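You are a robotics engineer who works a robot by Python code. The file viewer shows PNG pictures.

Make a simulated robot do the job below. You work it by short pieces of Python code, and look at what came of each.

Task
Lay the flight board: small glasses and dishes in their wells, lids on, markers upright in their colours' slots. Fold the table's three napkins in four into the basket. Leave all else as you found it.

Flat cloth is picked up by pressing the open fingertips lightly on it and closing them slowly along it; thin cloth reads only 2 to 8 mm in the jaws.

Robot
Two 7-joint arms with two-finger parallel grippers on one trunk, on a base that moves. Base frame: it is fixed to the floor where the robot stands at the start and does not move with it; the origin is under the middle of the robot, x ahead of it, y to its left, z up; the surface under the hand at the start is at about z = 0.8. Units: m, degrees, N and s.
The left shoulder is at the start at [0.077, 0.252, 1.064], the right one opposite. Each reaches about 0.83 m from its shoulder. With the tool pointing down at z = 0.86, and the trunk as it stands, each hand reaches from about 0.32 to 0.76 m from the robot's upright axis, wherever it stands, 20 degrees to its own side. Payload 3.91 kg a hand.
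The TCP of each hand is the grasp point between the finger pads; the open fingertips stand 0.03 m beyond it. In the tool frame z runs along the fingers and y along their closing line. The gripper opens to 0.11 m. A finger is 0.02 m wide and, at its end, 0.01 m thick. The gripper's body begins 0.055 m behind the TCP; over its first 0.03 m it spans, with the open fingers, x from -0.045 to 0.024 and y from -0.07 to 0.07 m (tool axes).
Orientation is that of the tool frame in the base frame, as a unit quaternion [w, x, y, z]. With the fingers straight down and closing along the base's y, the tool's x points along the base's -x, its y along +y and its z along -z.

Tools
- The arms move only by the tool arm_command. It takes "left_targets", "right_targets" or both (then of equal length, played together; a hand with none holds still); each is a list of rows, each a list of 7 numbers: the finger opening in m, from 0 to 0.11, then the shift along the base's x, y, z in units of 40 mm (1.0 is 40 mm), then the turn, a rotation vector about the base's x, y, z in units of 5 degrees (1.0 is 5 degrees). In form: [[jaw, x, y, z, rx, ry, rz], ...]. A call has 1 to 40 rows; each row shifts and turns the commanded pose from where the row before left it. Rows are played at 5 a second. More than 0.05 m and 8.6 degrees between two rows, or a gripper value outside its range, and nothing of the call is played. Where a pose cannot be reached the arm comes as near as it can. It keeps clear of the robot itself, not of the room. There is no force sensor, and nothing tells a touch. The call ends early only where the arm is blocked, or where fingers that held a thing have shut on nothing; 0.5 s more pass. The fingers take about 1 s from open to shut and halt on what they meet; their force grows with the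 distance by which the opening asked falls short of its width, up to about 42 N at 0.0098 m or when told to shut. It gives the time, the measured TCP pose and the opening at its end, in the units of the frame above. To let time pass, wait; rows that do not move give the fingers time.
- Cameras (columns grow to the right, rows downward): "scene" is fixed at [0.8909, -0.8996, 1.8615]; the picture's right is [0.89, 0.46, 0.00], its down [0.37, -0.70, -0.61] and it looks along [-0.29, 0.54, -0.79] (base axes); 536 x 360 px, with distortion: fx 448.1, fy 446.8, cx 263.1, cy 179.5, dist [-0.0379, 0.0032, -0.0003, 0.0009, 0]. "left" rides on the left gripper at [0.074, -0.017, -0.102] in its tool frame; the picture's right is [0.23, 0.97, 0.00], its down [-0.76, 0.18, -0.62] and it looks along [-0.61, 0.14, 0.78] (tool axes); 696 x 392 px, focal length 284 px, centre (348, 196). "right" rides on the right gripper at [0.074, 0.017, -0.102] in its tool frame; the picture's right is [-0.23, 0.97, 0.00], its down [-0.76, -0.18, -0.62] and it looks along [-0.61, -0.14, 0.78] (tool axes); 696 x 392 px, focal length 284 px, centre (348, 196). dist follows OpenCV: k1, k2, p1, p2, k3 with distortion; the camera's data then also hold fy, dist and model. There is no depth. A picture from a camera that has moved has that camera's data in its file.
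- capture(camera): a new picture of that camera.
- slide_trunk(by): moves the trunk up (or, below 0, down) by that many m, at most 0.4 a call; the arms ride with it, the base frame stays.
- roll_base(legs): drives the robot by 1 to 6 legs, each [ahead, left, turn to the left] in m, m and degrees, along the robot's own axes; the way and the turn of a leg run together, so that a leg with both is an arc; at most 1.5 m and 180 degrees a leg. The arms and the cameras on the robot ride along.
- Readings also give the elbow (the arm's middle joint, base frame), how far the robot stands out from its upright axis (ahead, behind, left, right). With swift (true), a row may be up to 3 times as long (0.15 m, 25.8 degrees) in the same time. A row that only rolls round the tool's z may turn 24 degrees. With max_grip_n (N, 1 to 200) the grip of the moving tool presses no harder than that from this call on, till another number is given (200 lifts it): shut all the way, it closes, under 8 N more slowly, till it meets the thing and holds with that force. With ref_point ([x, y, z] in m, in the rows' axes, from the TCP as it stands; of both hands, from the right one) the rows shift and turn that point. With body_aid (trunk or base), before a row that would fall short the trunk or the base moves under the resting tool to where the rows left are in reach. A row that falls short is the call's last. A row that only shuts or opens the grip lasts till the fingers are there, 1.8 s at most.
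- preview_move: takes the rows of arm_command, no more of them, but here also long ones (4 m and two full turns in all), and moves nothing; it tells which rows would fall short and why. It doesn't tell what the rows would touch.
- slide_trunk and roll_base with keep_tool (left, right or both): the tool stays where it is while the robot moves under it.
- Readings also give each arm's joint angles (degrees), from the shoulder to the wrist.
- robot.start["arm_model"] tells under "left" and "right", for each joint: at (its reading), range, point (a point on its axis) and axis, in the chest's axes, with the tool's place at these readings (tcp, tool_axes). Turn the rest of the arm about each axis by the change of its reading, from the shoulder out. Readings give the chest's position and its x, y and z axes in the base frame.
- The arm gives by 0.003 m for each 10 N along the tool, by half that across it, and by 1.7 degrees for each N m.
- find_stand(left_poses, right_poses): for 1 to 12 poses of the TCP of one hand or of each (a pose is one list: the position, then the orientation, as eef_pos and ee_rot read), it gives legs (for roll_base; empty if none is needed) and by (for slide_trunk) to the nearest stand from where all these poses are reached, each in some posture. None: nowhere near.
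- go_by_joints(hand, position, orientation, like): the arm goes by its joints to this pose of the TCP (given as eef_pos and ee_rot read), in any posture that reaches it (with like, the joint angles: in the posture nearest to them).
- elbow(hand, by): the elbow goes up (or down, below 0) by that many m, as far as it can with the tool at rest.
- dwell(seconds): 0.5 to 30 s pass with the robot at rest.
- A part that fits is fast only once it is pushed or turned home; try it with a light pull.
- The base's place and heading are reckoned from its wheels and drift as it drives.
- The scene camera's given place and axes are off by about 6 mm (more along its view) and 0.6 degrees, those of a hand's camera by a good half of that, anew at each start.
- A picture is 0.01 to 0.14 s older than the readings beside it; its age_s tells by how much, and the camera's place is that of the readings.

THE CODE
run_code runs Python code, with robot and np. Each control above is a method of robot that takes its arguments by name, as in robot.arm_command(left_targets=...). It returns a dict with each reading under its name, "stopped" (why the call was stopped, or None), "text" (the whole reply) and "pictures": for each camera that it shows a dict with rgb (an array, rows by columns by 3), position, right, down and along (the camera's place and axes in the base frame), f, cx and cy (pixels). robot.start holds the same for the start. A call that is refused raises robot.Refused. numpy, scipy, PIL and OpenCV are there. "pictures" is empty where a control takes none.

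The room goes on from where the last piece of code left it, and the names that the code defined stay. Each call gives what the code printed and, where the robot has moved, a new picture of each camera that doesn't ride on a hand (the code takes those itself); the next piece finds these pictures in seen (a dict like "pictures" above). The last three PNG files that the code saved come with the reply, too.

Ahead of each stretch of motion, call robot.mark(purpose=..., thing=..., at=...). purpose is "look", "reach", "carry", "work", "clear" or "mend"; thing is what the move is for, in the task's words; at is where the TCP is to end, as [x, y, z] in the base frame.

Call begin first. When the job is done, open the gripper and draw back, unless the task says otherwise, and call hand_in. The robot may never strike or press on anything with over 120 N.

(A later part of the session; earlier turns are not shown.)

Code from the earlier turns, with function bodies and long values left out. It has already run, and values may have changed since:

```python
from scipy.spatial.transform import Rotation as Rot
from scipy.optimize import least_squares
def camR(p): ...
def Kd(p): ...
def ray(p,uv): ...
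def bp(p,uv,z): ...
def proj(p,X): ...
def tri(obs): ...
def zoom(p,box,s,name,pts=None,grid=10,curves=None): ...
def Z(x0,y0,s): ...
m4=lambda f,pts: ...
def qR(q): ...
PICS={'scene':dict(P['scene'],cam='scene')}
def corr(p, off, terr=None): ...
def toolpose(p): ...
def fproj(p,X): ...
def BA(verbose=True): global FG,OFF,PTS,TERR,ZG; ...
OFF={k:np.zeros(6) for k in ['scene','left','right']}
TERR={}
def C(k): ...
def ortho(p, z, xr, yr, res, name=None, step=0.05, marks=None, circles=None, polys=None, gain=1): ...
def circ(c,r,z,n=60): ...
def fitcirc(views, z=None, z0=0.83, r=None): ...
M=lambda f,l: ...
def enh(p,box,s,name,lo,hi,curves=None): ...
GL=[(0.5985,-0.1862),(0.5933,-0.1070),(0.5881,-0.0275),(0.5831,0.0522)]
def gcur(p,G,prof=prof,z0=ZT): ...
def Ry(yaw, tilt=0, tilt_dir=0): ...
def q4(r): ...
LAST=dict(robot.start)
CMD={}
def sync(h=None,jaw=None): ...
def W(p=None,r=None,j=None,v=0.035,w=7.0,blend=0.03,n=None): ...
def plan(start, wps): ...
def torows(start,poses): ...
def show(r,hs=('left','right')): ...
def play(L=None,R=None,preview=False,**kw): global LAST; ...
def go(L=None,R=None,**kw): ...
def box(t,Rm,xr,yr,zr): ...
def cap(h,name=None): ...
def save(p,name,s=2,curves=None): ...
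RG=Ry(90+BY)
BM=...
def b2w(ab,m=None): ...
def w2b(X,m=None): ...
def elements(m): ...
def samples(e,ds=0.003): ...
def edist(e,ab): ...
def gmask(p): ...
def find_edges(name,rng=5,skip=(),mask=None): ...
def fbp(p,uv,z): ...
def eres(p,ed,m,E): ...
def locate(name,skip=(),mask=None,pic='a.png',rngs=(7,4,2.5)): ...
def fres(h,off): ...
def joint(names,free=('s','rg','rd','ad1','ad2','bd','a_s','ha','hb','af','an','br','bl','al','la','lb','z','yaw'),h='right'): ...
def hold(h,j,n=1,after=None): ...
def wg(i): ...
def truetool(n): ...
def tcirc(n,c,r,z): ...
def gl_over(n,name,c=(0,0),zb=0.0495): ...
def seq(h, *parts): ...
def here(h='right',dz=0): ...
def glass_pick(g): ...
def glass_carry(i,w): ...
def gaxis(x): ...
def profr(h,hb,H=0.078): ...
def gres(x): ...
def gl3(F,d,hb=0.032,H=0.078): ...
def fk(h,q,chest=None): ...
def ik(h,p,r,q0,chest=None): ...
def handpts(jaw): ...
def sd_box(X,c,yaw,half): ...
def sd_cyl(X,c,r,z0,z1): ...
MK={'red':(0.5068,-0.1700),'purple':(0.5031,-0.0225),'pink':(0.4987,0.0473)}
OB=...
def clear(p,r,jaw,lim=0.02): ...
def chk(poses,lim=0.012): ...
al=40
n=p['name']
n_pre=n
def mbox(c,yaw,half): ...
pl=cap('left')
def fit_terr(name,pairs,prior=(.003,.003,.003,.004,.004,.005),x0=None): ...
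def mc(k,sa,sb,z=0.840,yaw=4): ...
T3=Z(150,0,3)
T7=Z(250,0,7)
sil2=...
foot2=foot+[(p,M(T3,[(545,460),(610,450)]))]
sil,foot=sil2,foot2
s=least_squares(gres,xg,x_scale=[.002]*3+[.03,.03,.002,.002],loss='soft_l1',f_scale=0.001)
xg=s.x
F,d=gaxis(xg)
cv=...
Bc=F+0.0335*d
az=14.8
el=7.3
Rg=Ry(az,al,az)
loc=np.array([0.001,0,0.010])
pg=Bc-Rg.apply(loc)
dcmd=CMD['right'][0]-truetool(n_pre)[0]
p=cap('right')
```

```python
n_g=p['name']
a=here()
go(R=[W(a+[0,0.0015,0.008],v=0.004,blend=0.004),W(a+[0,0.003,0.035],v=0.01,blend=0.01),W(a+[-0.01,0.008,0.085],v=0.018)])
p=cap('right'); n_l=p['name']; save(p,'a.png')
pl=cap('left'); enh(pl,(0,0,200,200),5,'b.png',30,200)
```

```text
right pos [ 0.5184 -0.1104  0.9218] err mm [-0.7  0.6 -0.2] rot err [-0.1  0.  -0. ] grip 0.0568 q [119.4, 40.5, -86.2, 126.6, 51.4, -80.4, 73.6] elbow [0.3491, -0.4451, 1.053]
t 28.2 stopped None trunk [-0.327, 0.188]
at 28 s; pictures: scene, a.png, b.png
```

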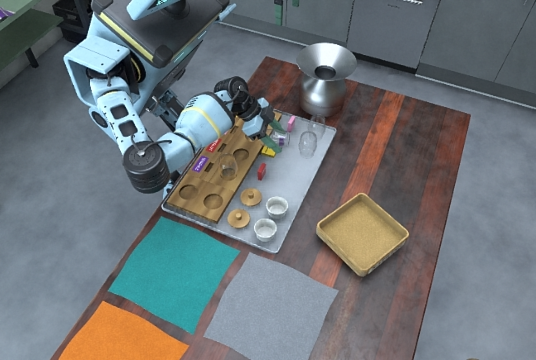

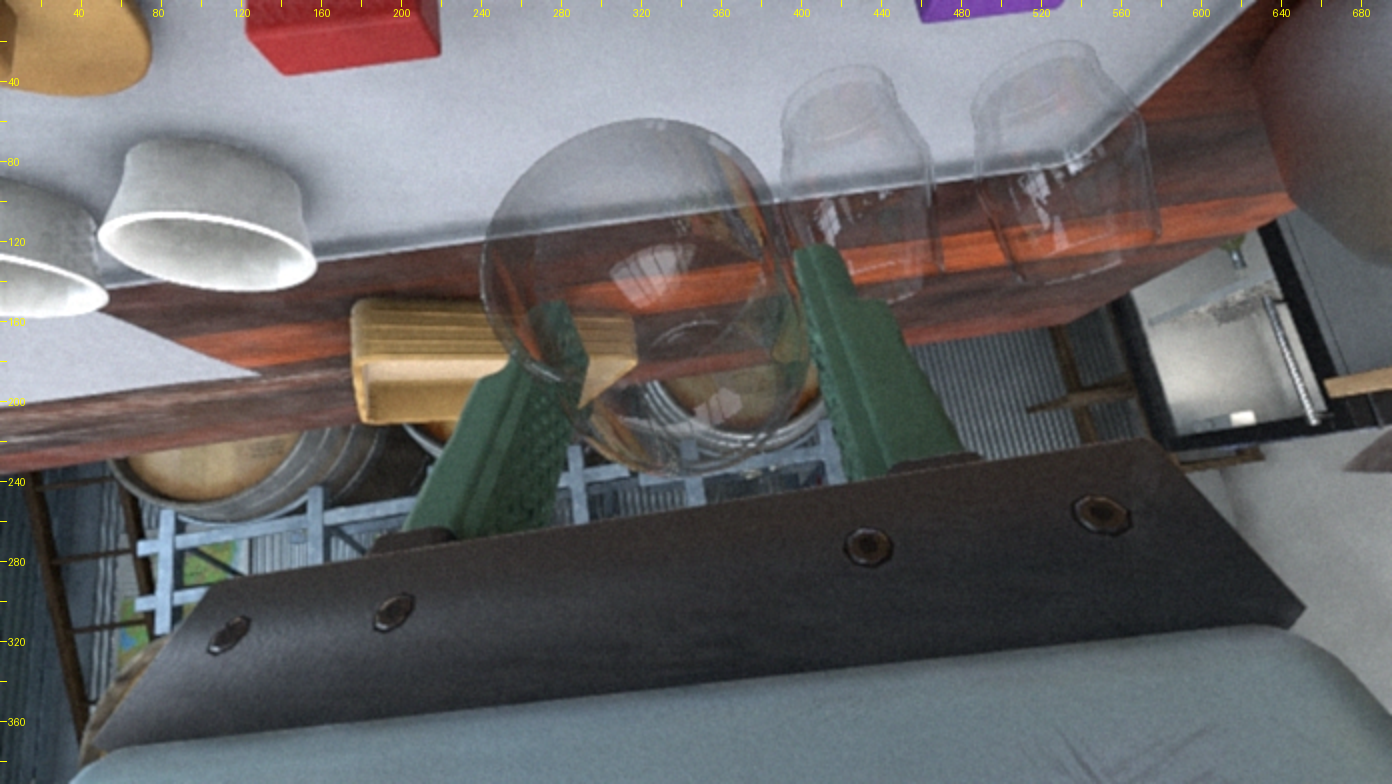

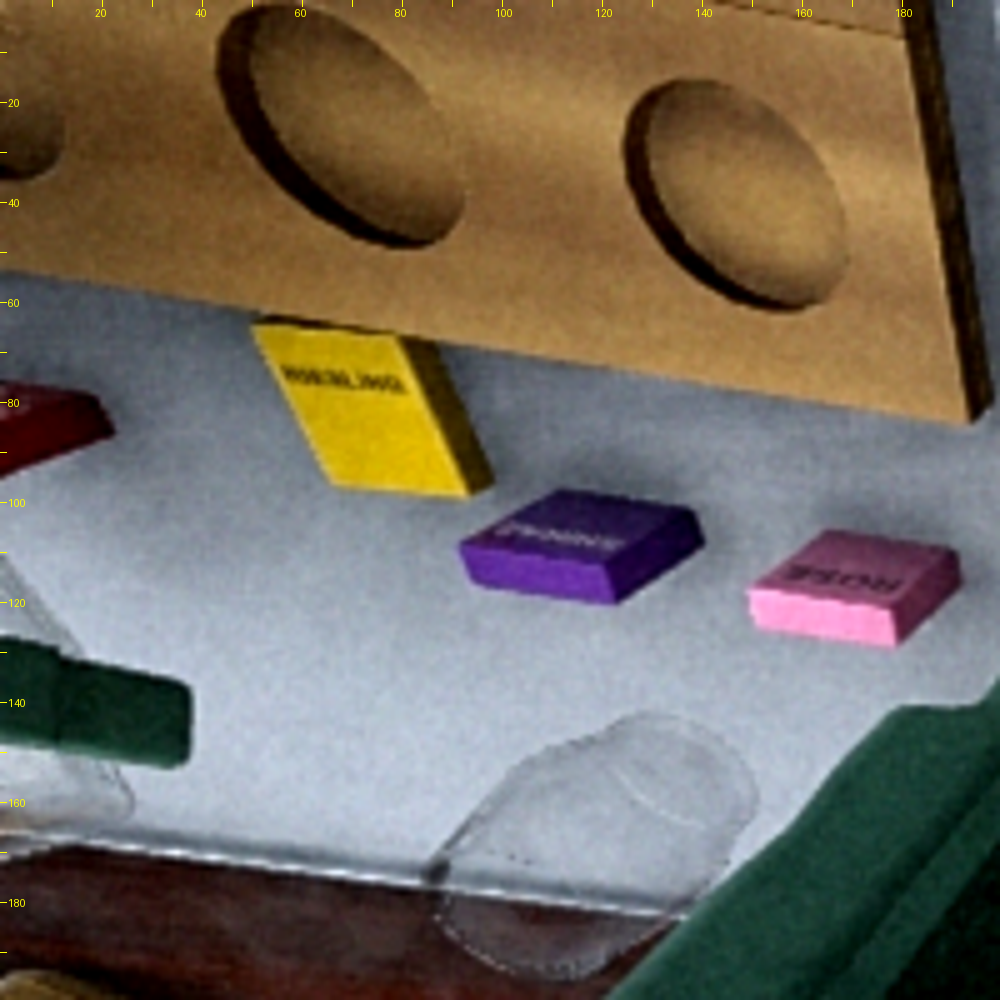

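```python
TERR[n_g]=TERR[n_pre].copy(); TERR[n_l]=TERR[n_pre].copy()
t,Rm=truetool(n_g); Ft=Rm.T@(F-t); dt=Rm.T@d; print('in tool',Ft,dt,Ft+0.0335*dt)
def held_curves(n,Ft,dt):
    t,Rm=truetool(n); return [fproj(C(n),c) for c in gl3(t+Rm@Ft,Rm@dt,0.034,0.0772)]
enh(C(n_l),(220,40,440,260),6,'a.png',40,220,curves=held_curves(n_l,Ft,dt))
def upright_R(fa,dt):
    r0=Ry(fa-180,90+el-al,fa); v=r0.apply(dt); ax=np.cross(v,[0,0,1]); return Rot.from_rotvec(ax/np.linalg.norm(ax)*np.arccos(np.clip(v[2],-1,1)))*r0
Rf=upright_R(135,dt); bt=Ft+0.0335*dt
B0=CMD['right'][0]+CMD['right'][1].apply(bt); B1=np.r_[wg(2),0.905]
from scipy.spatial.transform import Slerp
sl=Slerp([0,1],Rot.concatenate([CMD['right'][1],Rf])); print(np.degrees((Rf*CMD['right'][1].inv()).magnitude()))
turn=[]
N_=18
for k in range(1,N_+1):
    s_=k/N_; s_=0.6*s_+0.4*(3*s_**2-2*s_**3); r=sl(s_); B=B0+(B1-B0)*s_+[0,0,0.008*np.sin(np.pi*s_)]; turn.append((B-r.apply(bt),r,0.0))
chk([(a,b,0.057) for a,b,c in turn],0.03)
qq=np.array(LAST['right_joint angles'])
for a,b,c in turn[2::3]:
    qq,e=ik('right',a,b,qq); print(qq.round(0),round(e,1),fk('right',qq)[2][[3,5]].round(2).tolist())
play(R=turn,preview=True);
```

```text
in tool [-0.0272  0.0005  0.0273] [ 0.8432 -0.0071 -0.5375] [0.0011 0.0002 0.0093]
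110.44988091080327
clearances mm {}
[120.  38. -82. 122.  66. -84.  77.] 0.0 [[0.36, -0.43, 1.06], [0.42, -0.13, 1.09]]
[119.  35. -78. 115.  83. -87.  82.] 0.0 [[0.36, -0.42, 1.06], [0.45, -0.13, 1.11]]
[117.  34. -75. 107.  98. -89.  88.] 0.0 [[0.37, -0.41, 1.04], [0.49, -0.13, 1.11]]
[112.  33. -73. 101. 112. -89.  95.] 0.0 [[0.37, -0.41, 1.02], [0.52, -0.15, 1.08]]
[107.  34. -72.  99. 122. -87. 101.] 0.0 [[0.36, -0.41, 0.99], [0.53, -0.16, 1.05]]
[102.  35. -71.  98. 130. -83. 106.] 0.0 [[0.35, -0.42, 0.97], [0.53, -0.17, 1.01]]
every row is in reach
at 28 s; pictures: scene, a.png
```

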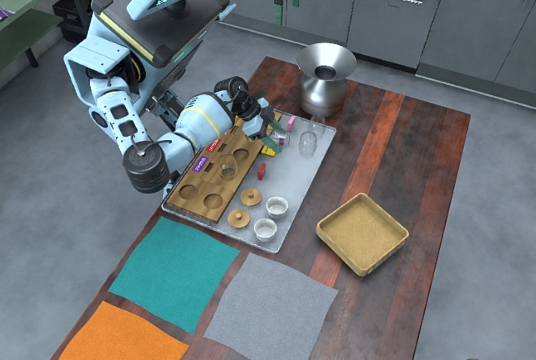

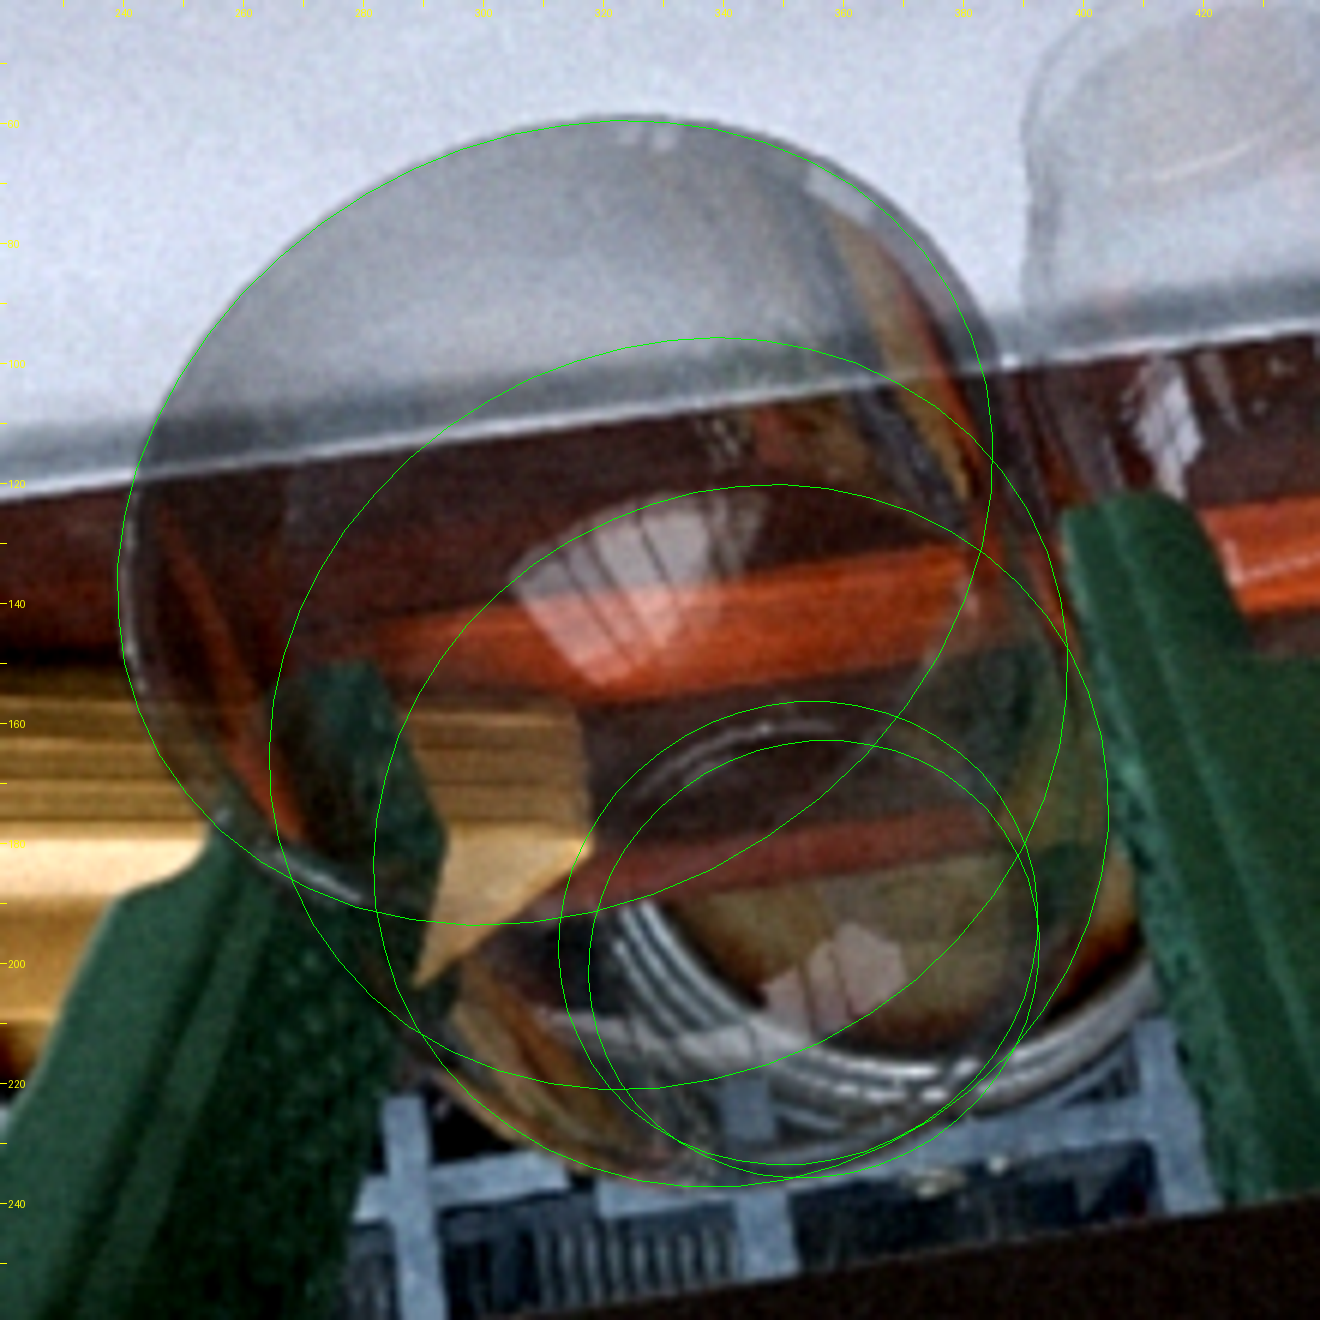

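```python
robot.mark(purpose='mend',thing='tipped small glass',at=list(np.r_[wg(2),0.8065]-Rf.apply(Ft)))
play(R=turn+plan(turn[-1],[W(turn[-1][0]+[0,0,-0.025],v=0.012)]))
p=cap('right'); n=p['name']; locate(n,skip=['g0','g2'],pic='a.png')
enh(C(n),(220,40,440,260),5,'b.png',40,220,curves=held_curves(n,Ft,dt)+[fproj(C(n),circ(wg(2),BM['rg'],BM['z']))])
t,Rm=truetool(n); print('foot',t+Rm@Ft,'axis',Rm@dt,'well',wg(2))
pl=cap('left'); locate(pl['name'],skip=['g0','g1','g2'],pic=None); pl=C(pl['name']); enh(pl,(0,0,200,150),6,'c.png',30,200,curves=[fproj(pl,c) for c in gl3(t+Rm@Ft,Rm@dt,0.034,0.0772)])
```

```text
right pos [ 0.4177 -0.059   0.8842] err mm [-0.6 -0.1  0.1] rot err [ 0.2 -0.2  0. ] grip 0.0568 q [99.7, 34.9, -72.4, 97.4, 128.1, -82.1, 102.9] elbow [0.3481, -0.4191, 0.9622]
t 32.6 stopped None trunk [-0.327, 0.188]
r17 terr mm [ 0.9  0.8 -1.7] deg [-0.14  0.    0.11] n 283 med 0.25
foot [ 0.4136 -0.0516  0.8456] axis [-0.0041 -0.0008  1.    ] well [ 0.4125 -0.0527]
l18 terr mm [0.7 0.9 0.7] deg [-0.02 -0.04  0.14] n 81 med 0.01
at 33 s; pictures: scene, a.png, b.png, c.png
```

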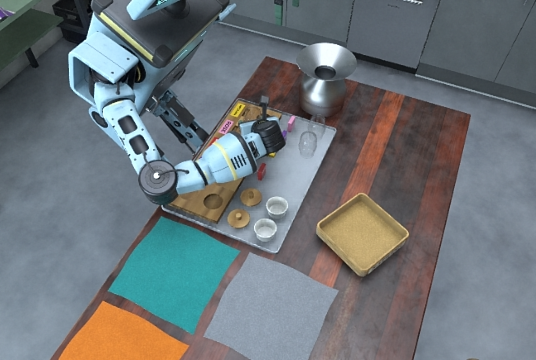

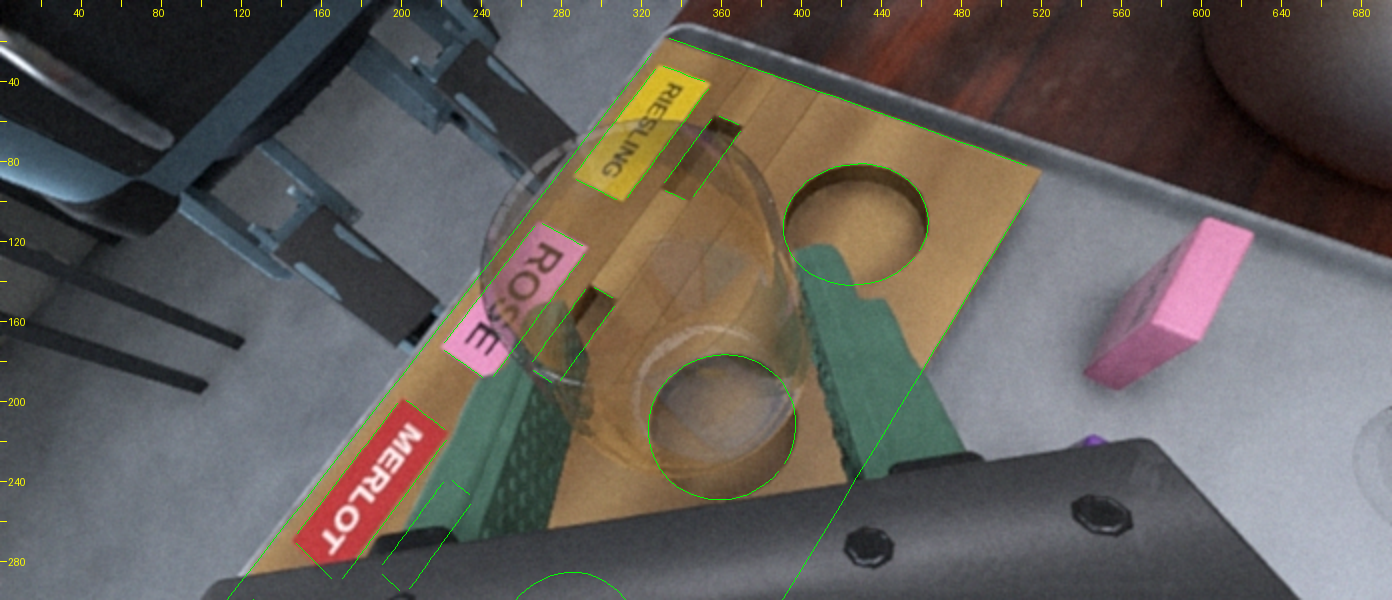

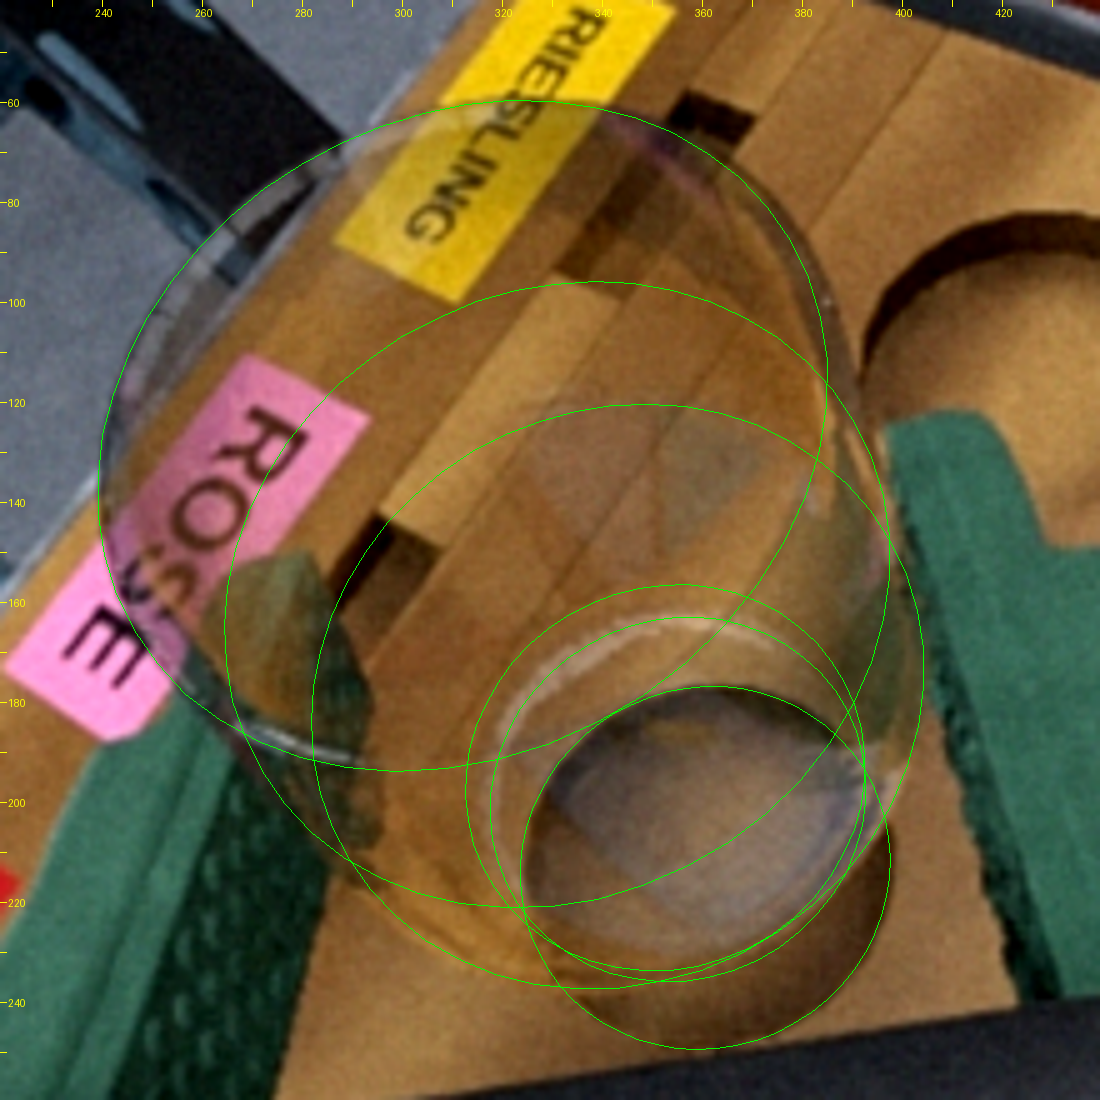

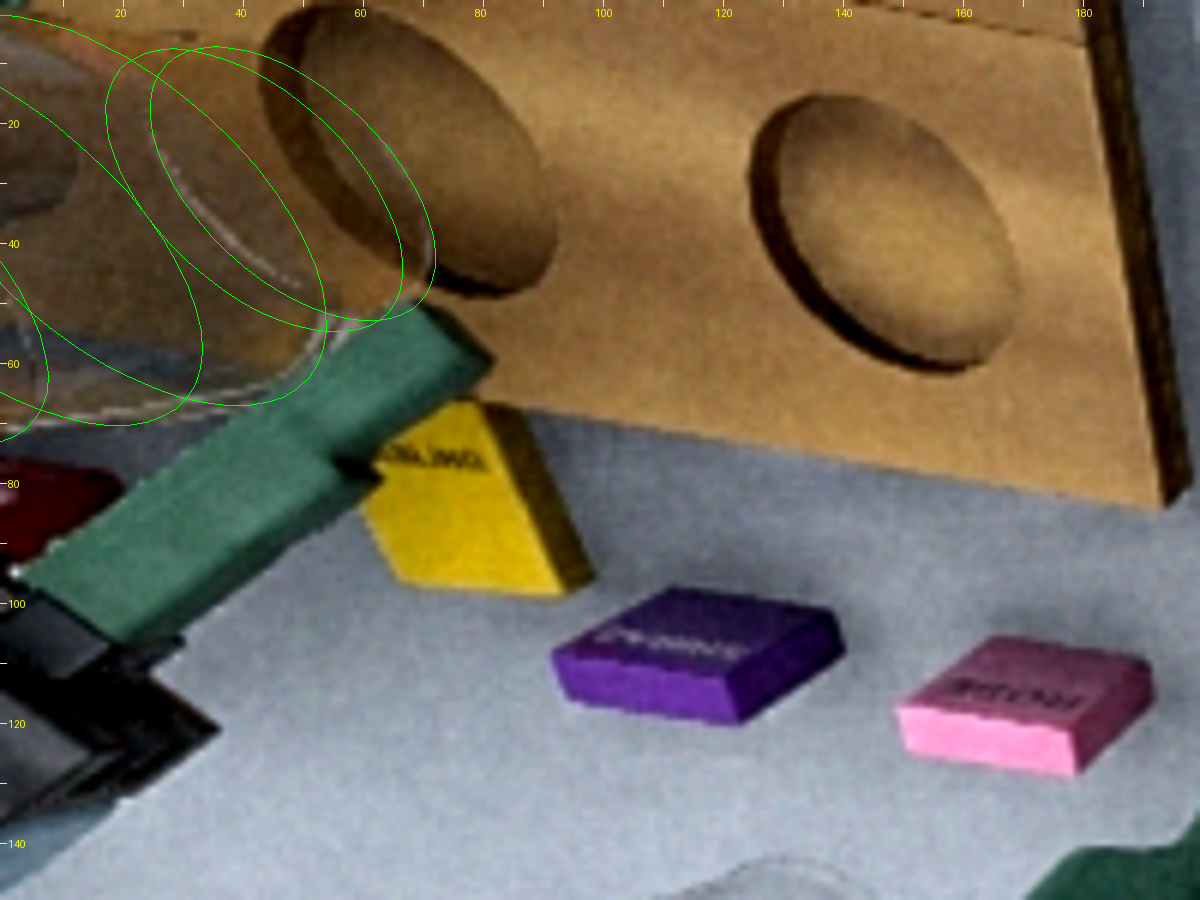

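```python
r=robot.elbow(hand='right',by=0.05); LAST=r; show(r,['right'])
p=cap('right'); n=p['name']; locate(n,skip=['g0','g2'],pic=None)
t,Rm=truetool(n); ft=t+Rm@Ft; print('foot',ft)
a=here()+np.r_[wg(2)-ft[:2],0]; dz=ft[2]-0.8065
chk([(t+np.r_[wg(2)-ft[:2],-dz],CMD['right'][1],0.07)],0.03)
go(R=[W(a-[0,0,dz-0.014],v=0.01,blend=0),W(a-[0,0,dz],v=0.004)])
p=cap('right'); n=p['name']; locate(n,skip=['g0','g2'],pic=None)
enh(C(n),(220,40,440,260),5,'b.png',40,220,curves=held_curves(n,Ft,dt)+[fproj(C(n),circ(wg(2),BM['rg'],BM['z']))])
t,Rm=truetool(n); print('foot',t+Rm@Ft,'axis',Rm@dt,'well',wg(2))
pl=cap('left'); enh(pl,(0,0,200,150),6,'c.png',30,200)
```

```text
right pos [ 0.4178 -0.059   0.8844] err mm [-0.5 -0.1  0.3] rot err [ 0.2 -0.2  0. ] grip 0.0568 q [111.4, 36.5, -88.5, 97.4, 138.0, -74.5, 95.7] elbow [0.3569, -0.4259, 1.011]
t 33.5 stopped None trunk [-0.327, 0.188]
r19 terr mm [ 0.9  1.1 -1.8] deg [-0.2  -0.06  0.15] n 282 med 0.24
foot [ 0.4136 -0.0515  0.8456]
clearances mm {'fing/tray': 20.3, 'fing/board': 2.8, 'fing/purple': 23.5, 'body/board': 19.3, 'body/yellow': 25.5, 'body/G1': 19.8, 'body/red': 25.4, 'body/purple': 17.1, 'wrist/red': 25.2}
right pos [ 0.4172 -0.0601  0.8472] err mm [ 0.  -0.   2.2] rot err [ 0.3 -0.2 -0. ] grip 0.0568 q [108.6, 36.0, -90.8, 95.6, 136.4, -72.9, 91.9] elbow [0.356, -0.4229, 0.9959]
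t 35.2 stopped None trunk [-0.327, 0.188]
r20 terr mm [ 0.5  0.4 -2. ] deg [ 0.13 -0.32 -0.  ] n 335 med 0.26
foot [ 0.4129 -0.0531  0.8081] axis [-0.0108 -0.0063  0.9999] well [ 0.4125 -0.0527]
at 35 s; pictures: scene, b.png, c.png
```

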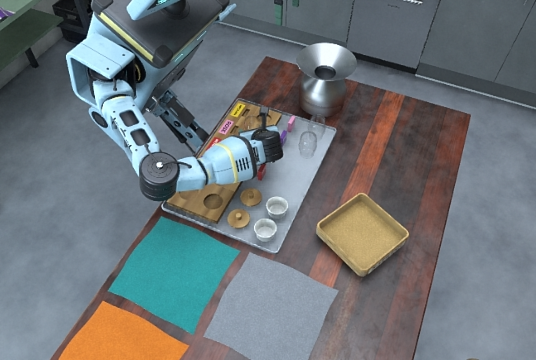

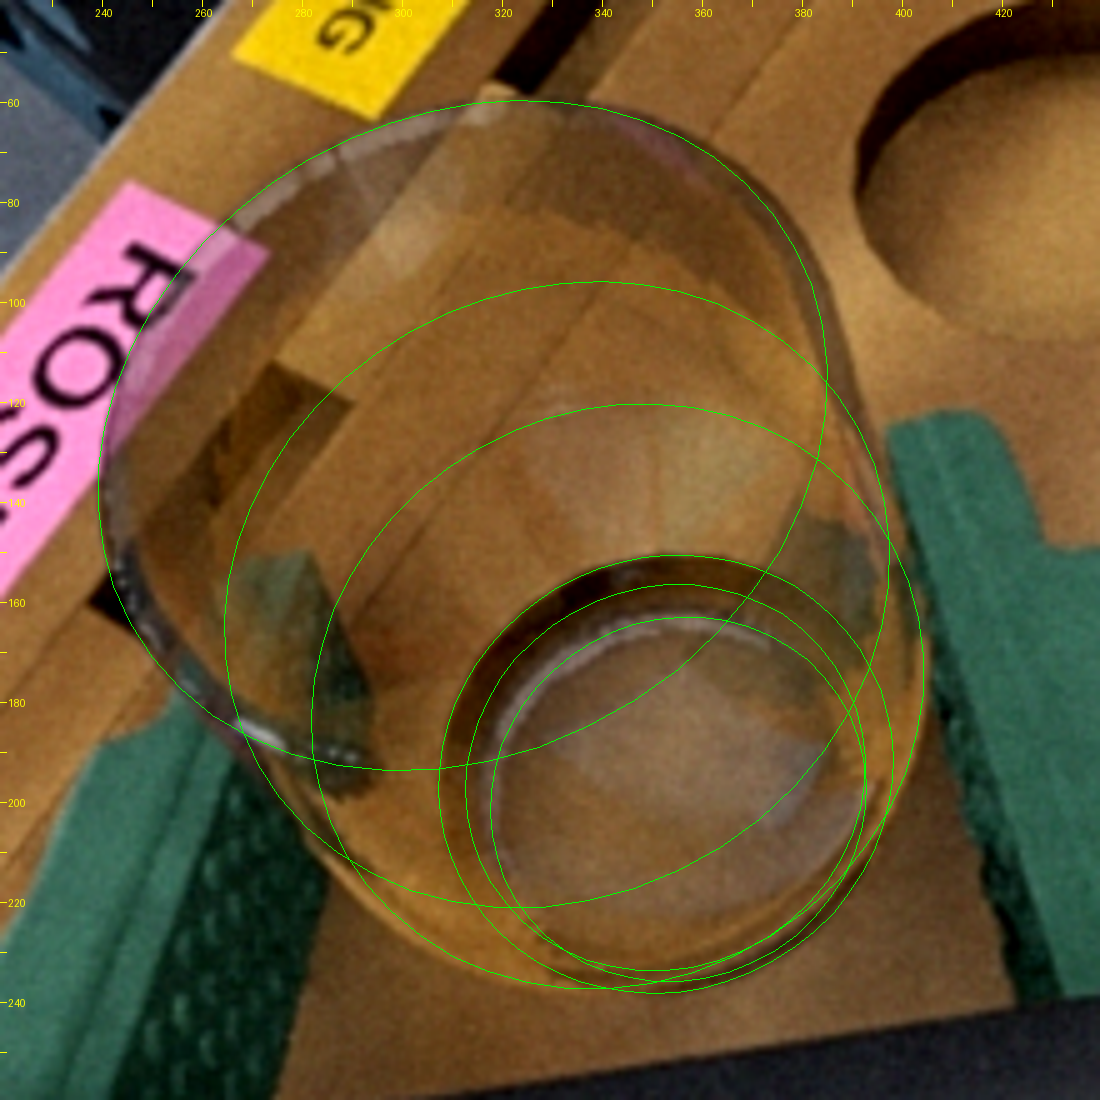

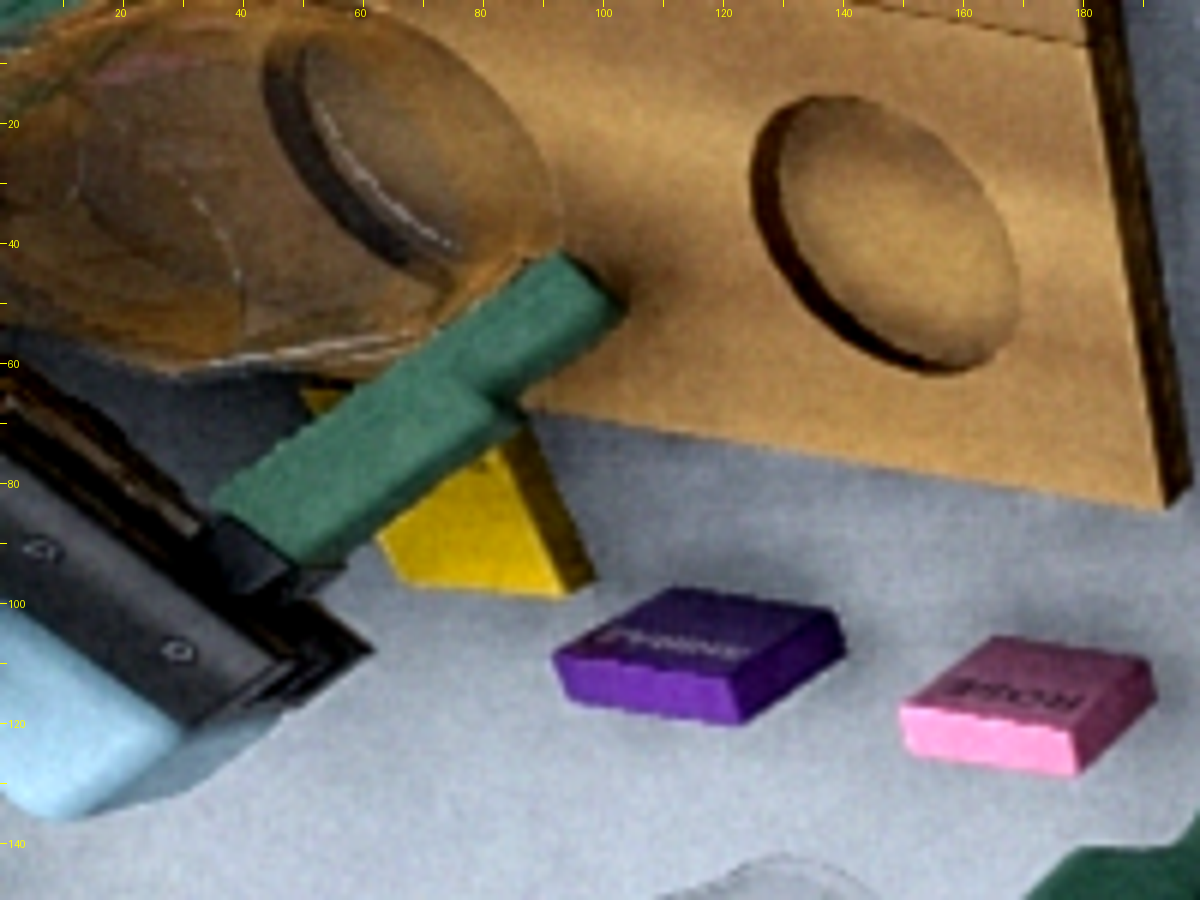

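```python
OB['G2']=lambda X:sd_cyl(X,wg(2),0.0285,0.8,0.886)
GL[2]=(0.5888,-0.0263); GL[3]=(0.5838,0.0534)
robot.mark(purpose='clear',thing='small glass',at=list(here()+[0.02,-0.02,0.09]))
a=here(); r0=CMD['right'][1]
ps_=seq('right',[W(a+[0,0,0.0012],n=1)],0.078,[W(a+[0.006,-0.006,0.035],v=0.014,blend=0.01),W(a+[0.03,-0.02,0.095],v=0.025)])
g=np.array(GL[2])+[0.0008,-0.0008]
ps2=plan(ps_[-1],[W((*(g+[-0.02,-0.015]),0.945),Rot.from_euler('z',-10,degrees=True)*RG,w=8),W((*g,0.918),RG,v=0.015)])
chk(ps_+ps2)
play(R=ps_)
robot.mark(purpose='reach',thing='small glass',at=[*g,0.845])
play(R=ps2)
p=cap('right'); n=p['name']; locate(n,skip=('g0','g2'),pic='a.png'); p=C(n)
GP=[(0.0212,0),(0.028,0.034),(0.023,0.0772)]; ZT=0.800
enh(p,(280,50,400,190),8,'b.png',70,210,curves=gcur(p,GL[2:3],GP,z0=ZT)); print(truetool(n)[0],GL[2])
```

```text
clearances mm {'fing/board': 4.8, 'fing/G2': -28.4}
right pos [ 0.4466 -0.0802  0.9405] err mm [-0.6 -0.1  0.5] rot err [0.  0.1 0. ] grip 0.0776 q [116.9, 36.8, -86.0, 92.0, 142.9, -82.3, 96.6] elbow [0.3599, -0.428, 1.0398]
t 37.5 stopped None trunk [-0.327, 0.188]
right pos [ 0.5894 -0.0269  0.9187] err mm [-0.2  0.2  0.7] rot err [-0.1  0.2  0.1] grip 0.0776 q [128.3, 9.2, -91.8, 68.6, 96.1, -91.7, -34.4] elbow [0.4081, -0.275, 1.0979]
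t 41.8 stopped None trunk [-0.327, 0.188]
r22 terr mm [-1.   2.3 -1.1] deg [-0.03 -0.01 -0.03] n 90 med 0.22
[ 0.588  -0.0253  0.9177] (0.5888, -0.0263)
at 42 s; pictures: scene, a.png, b.png
```

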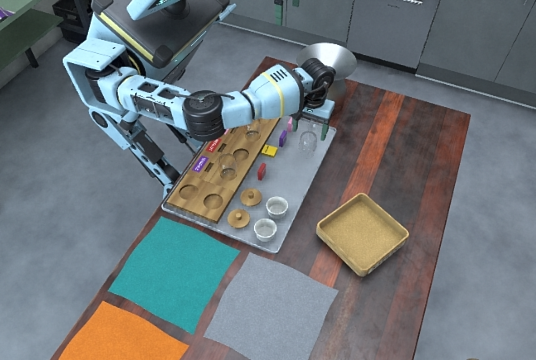

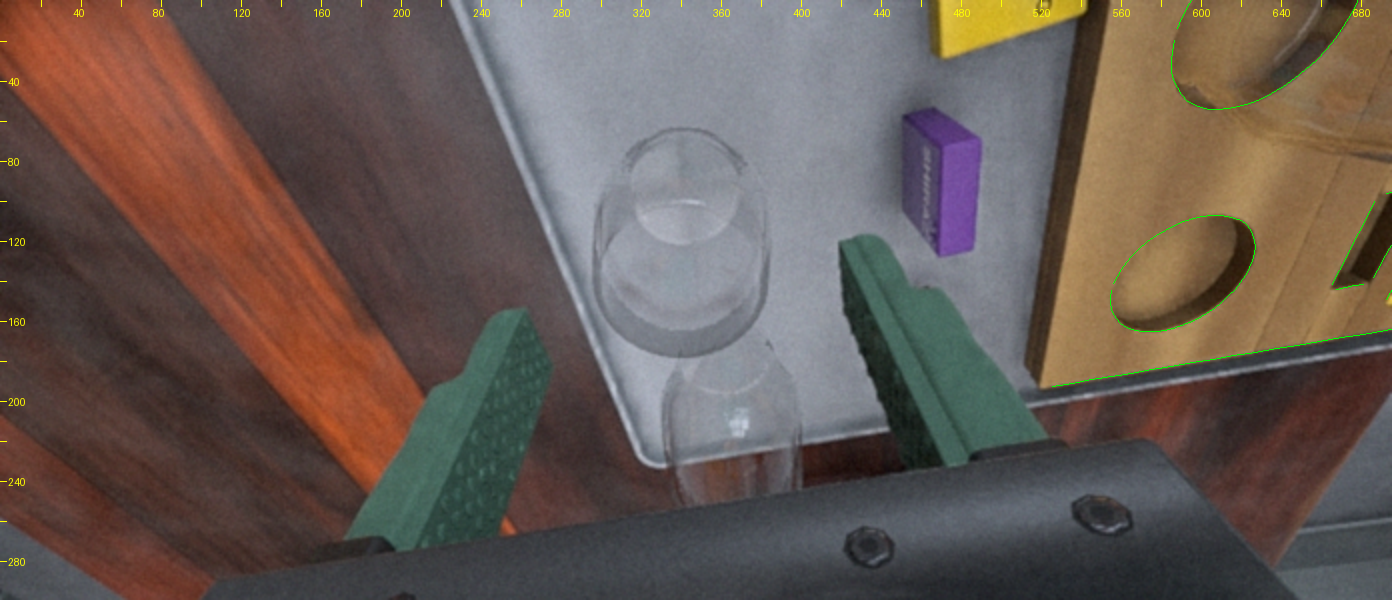

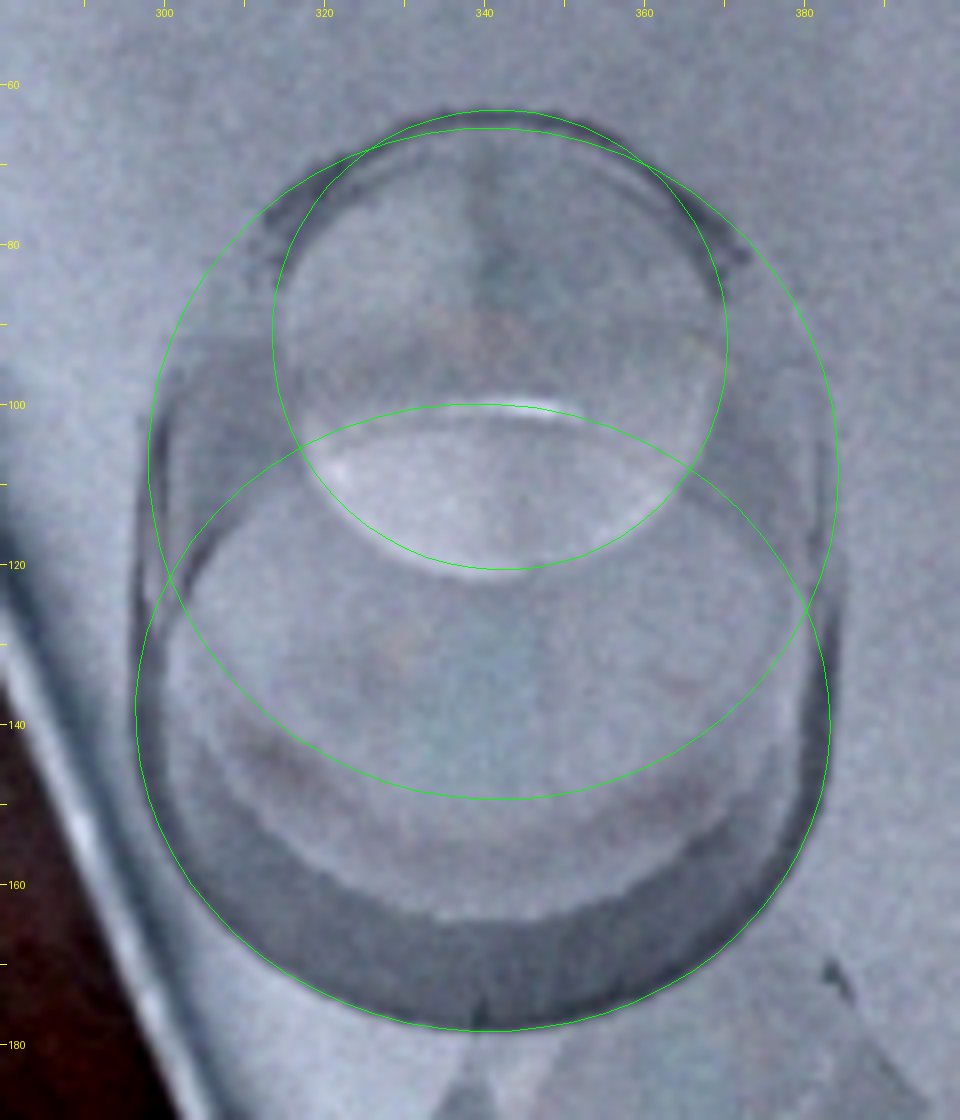

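```python
def glass_pick(n,G):
    dc=CMD['right'][0]-truetool(n)[0]; tg=np.r_[G,0.8447]+dc
    play(R=seq('right',[W((*tg[:2],0.90),j=0.076,v=0.016),W(tg,j=0.068,v=0.015)],0.0,0.0,0.0),max_grip_n=30)
    print('grip',LAST['right_grip_width'])
    a=here(); go(R=[W(a+[0,0,0.008],v=0.005,blend=0.004),W(a+[0,0,0.03],v=0.012,blend=0.01),W(a+[0,0,0.062],v=0.018)])
    p=cap('right'); enh(p,(240,40,460,270),4,'c.png',40,220)
del OB['G3']
robot.mark(purpose='reach',thing='small glass',at=[*GL[2],0.845])
glass_pick(n,GL[2])
```

```text
right pos [ 0.59   -0.0282  0.8455] err mm [-0.4 -0.1  0.5] rot err [-0.2  0.2  0. ] grip 0.0552 q [122.2, 9.3, -95.2, 69.0, 92.0, -85.4, -34.2] elbow [0.41, -0.276, 1.061]
t 44.4 stopped None trunk [-0.327, 0.188]
grip 0.0552
right pos [ 0.5901 -0.028   0.9079] err mm [-0.3  0.1  0.9] rot err [-0.2  0.2  0.1] grip 0.0552 q [127.5, 9.4, -92.8, 68.9, 95.8, -90.4, -34.4] elbow [0.409, -0.277, 1.0942]
t 45.9 stopped None trunk [-0.327, 0.188]
at 46 s; pictures: scene, c.png
```

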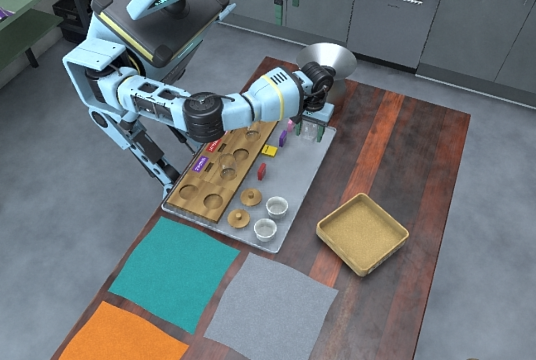

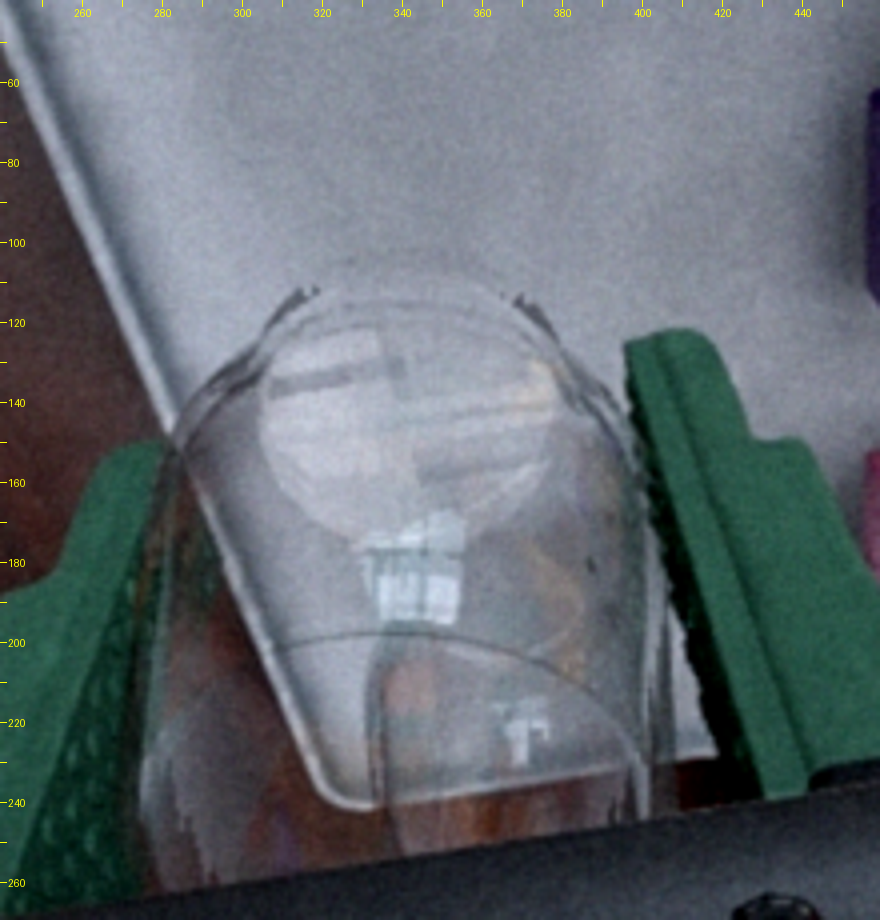

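```python
ZB=0.0447
def glass_carry(i,via,skip):
    w=wg(i)+[-0.0005,-0.0005]
    robot.mark(purpose='carry',thing='small glass',at=[*w,0.854])
    ps_=seq('right',[W((*via,0.912),v=0.028,blend=0.04),W((*w,0.906),v=0.025,blend=0.02),W((*w,0.871),v=0.014)])
    chk([(a,b,0.056) for a,b,c in ps_]); play(R=ps_)
    p=cap('right'); n=p['name']; locate(n,skip=skip,pic='a.png'); gl_over(n,'b.png',zb=ZB)
    print('true',truetool(n)[0],'well',wg(i)); return n
n=glass_carry(1,(0.50,-0.128),['g0','g1','g2'])
```

```text
clearances mm {}
right pos [ 0.4166 -0.1379  0.8717] err mm [-0.8  0.3  0.7] rot err [-0.   0.2  0.1] grip 0.0552 q [125.5, 39.2, -94.5, 123.0, 91.1, -86.7, -10.2] elbow [0.353, -0.4389, 1.0791]
t 48.6 stopped None trunk [-0.327, 0.188]
r24 terr mm [ 1.4  0.6 -1.3] deg [-0.18  0.07 -0.07] n 144 med 0.27
true [ 0.4175 -0.1382  0.8705] well [ 0.4179 -0.1377]
at 49 s; pictures: scene, a.png, b.png
```

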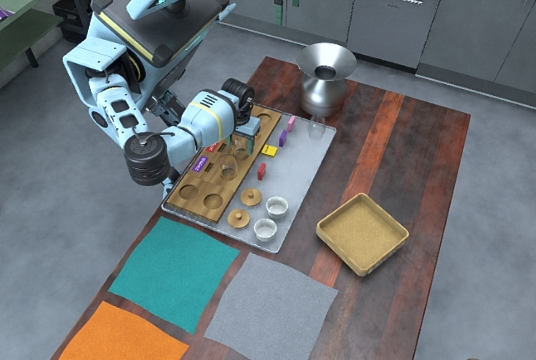

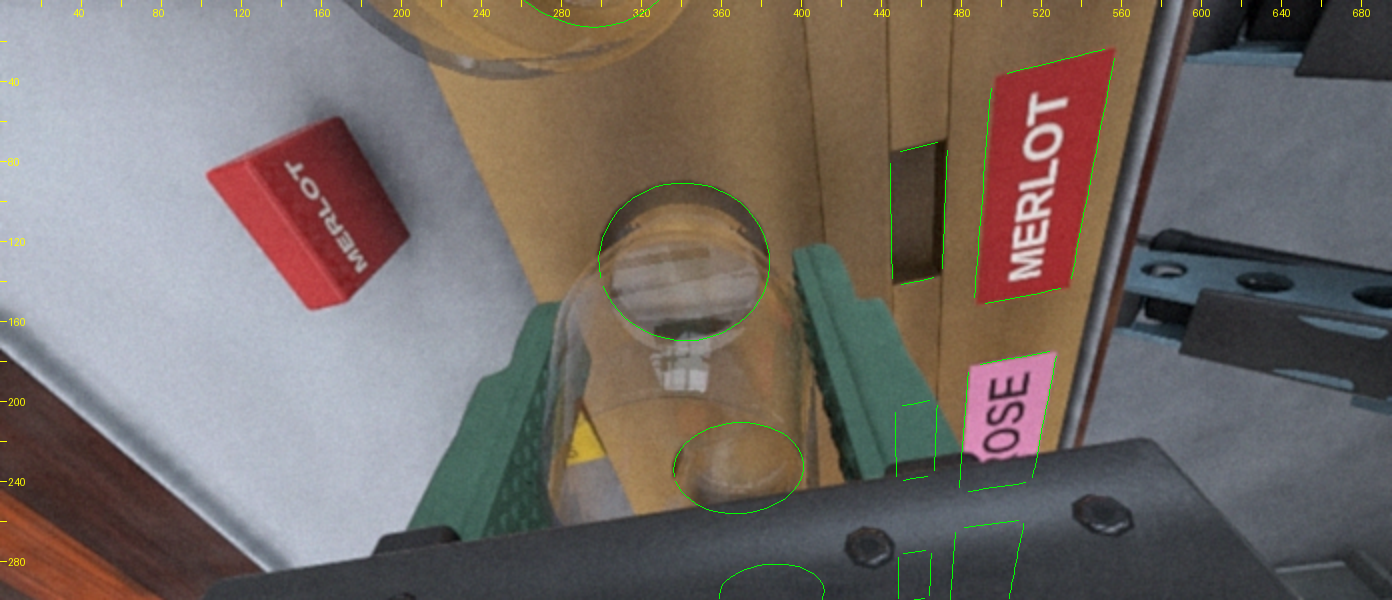

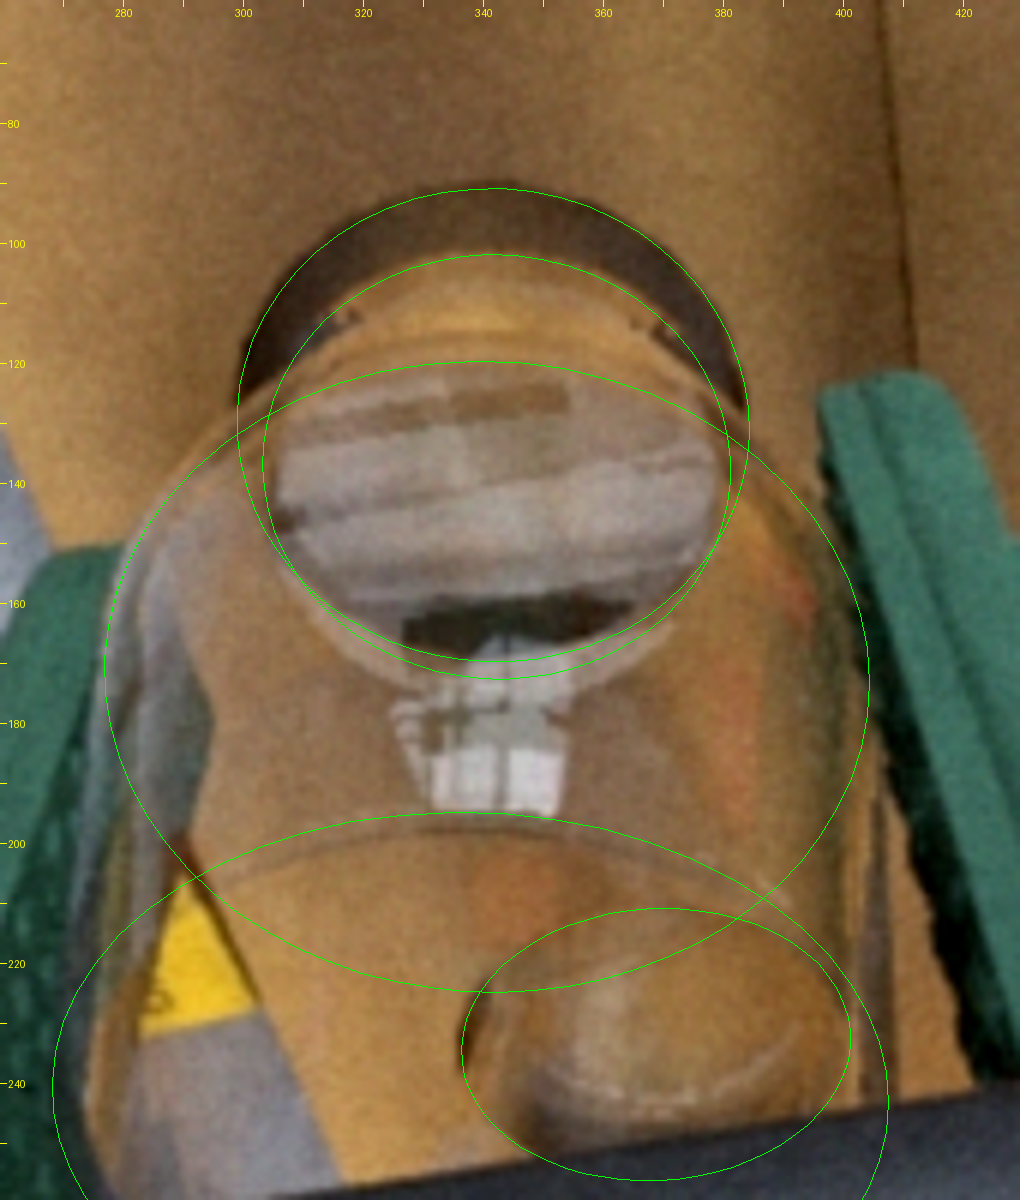

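```python
def glass_set(n,i):
    dc=CMD['right'][0]-truetool(n)[0]; tg=np.r_[wg(i),0.808+ZB-0.0005]+dc
    go(R=[W(tg+[0,0,0.009],v=0.008,blend=0),W(tg,v=0.0045)])
    e=LAST['right_eef_pos'][2]-tg[2]; print('short by',e); assert e<0.0045
    robot.mark(purpose='clear',thing='small glass',at=list(tg+[0,0,0.08]))
    play(R=seq('right',0.074))
glass_set(n,1)
OB['G3']=lambda X:sd_cyl(X,wg(1),0.0285,0.8,0.886)
g=np.array(GL[3])+[0.0012,-0.0025]; a=here()
ps_=seq('right',[W(a+[0,0,0.015],v=0.015,blend=0),W((*a[:2],0.937),v=0.028,blend=0.012),W((g[0]-0.01,g[1]-0.025,0.937),j=0.078,v=0.04,blend=0.02),W((*g,0.918),v=0.015)])
chk(ps_,0.025)
robot.mark(purpose='reach',thing='small glass',at=[*g,0.845])
play(R=ps_)
p=cap('right'); n=p['name']; locate(n,skip=('g0','g1','g2'),pic='a.png'); p=C(n)
enh(p,(280,50,400,190),8,'b.png',70,210,curves=gcur(p,GL[3:],GP,z0=ZT)); print(truetool(n)[0],GL[3])
```

```text
right pos [ 0.4175 -0.1379  0.8543] err mm [-0.3 -0.3  1.6] rot err [-0.   0.2  0.1] grip 0.0552 q [123.6, 39.0, -95.6, 122.6, 88.6, -85.5, -10.2] elbow [0.354, -0.4379, 1.0689]
t 49.7 stopped None trunk [-0.327, 0.188]
short by 0.0015632993646488291
right pos [ 0.4175 -0.1377  0.8531] err mm [-0.3 -0.1  0.4] rot err [-0.1  0.2  0.1] grip 0.0744 q [123.5, 39.0, -95.7, 122.6, 88.5, -85.5, -10.2] elbow [0.354, -0.4379, 1.0689]
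t 50.3 stopped None trunk [-0.327, 0.188]
clearances mm {'fing/board': 20.4, 'fing/G3': 8.4, 'fing/G2': 21.0, 'fing/G4': 14.8}
right pos [0.5842 0.0513 0.919 ] err mm [-0.8  0.4  1. ] rot err [-0.1  0.1 -0.1] grip 0.0776 q [128.2, -4.1, -92.1, 55.9, 96.5, -91.5, -33.9] elbow [0.4051, -0.1989, 1.0979]
t 53.3 stopped None trunk [-0.327, 0.188]
r25 terr mm [-1.3  1.8 -1. ] deg [-0.03  0.02 -0.09] n 46 med 0.23
[0.5823 0.0524 0.9183] (0.5838, 0.0534)
at 53 s; pictures: scene, a.png, b.png
```

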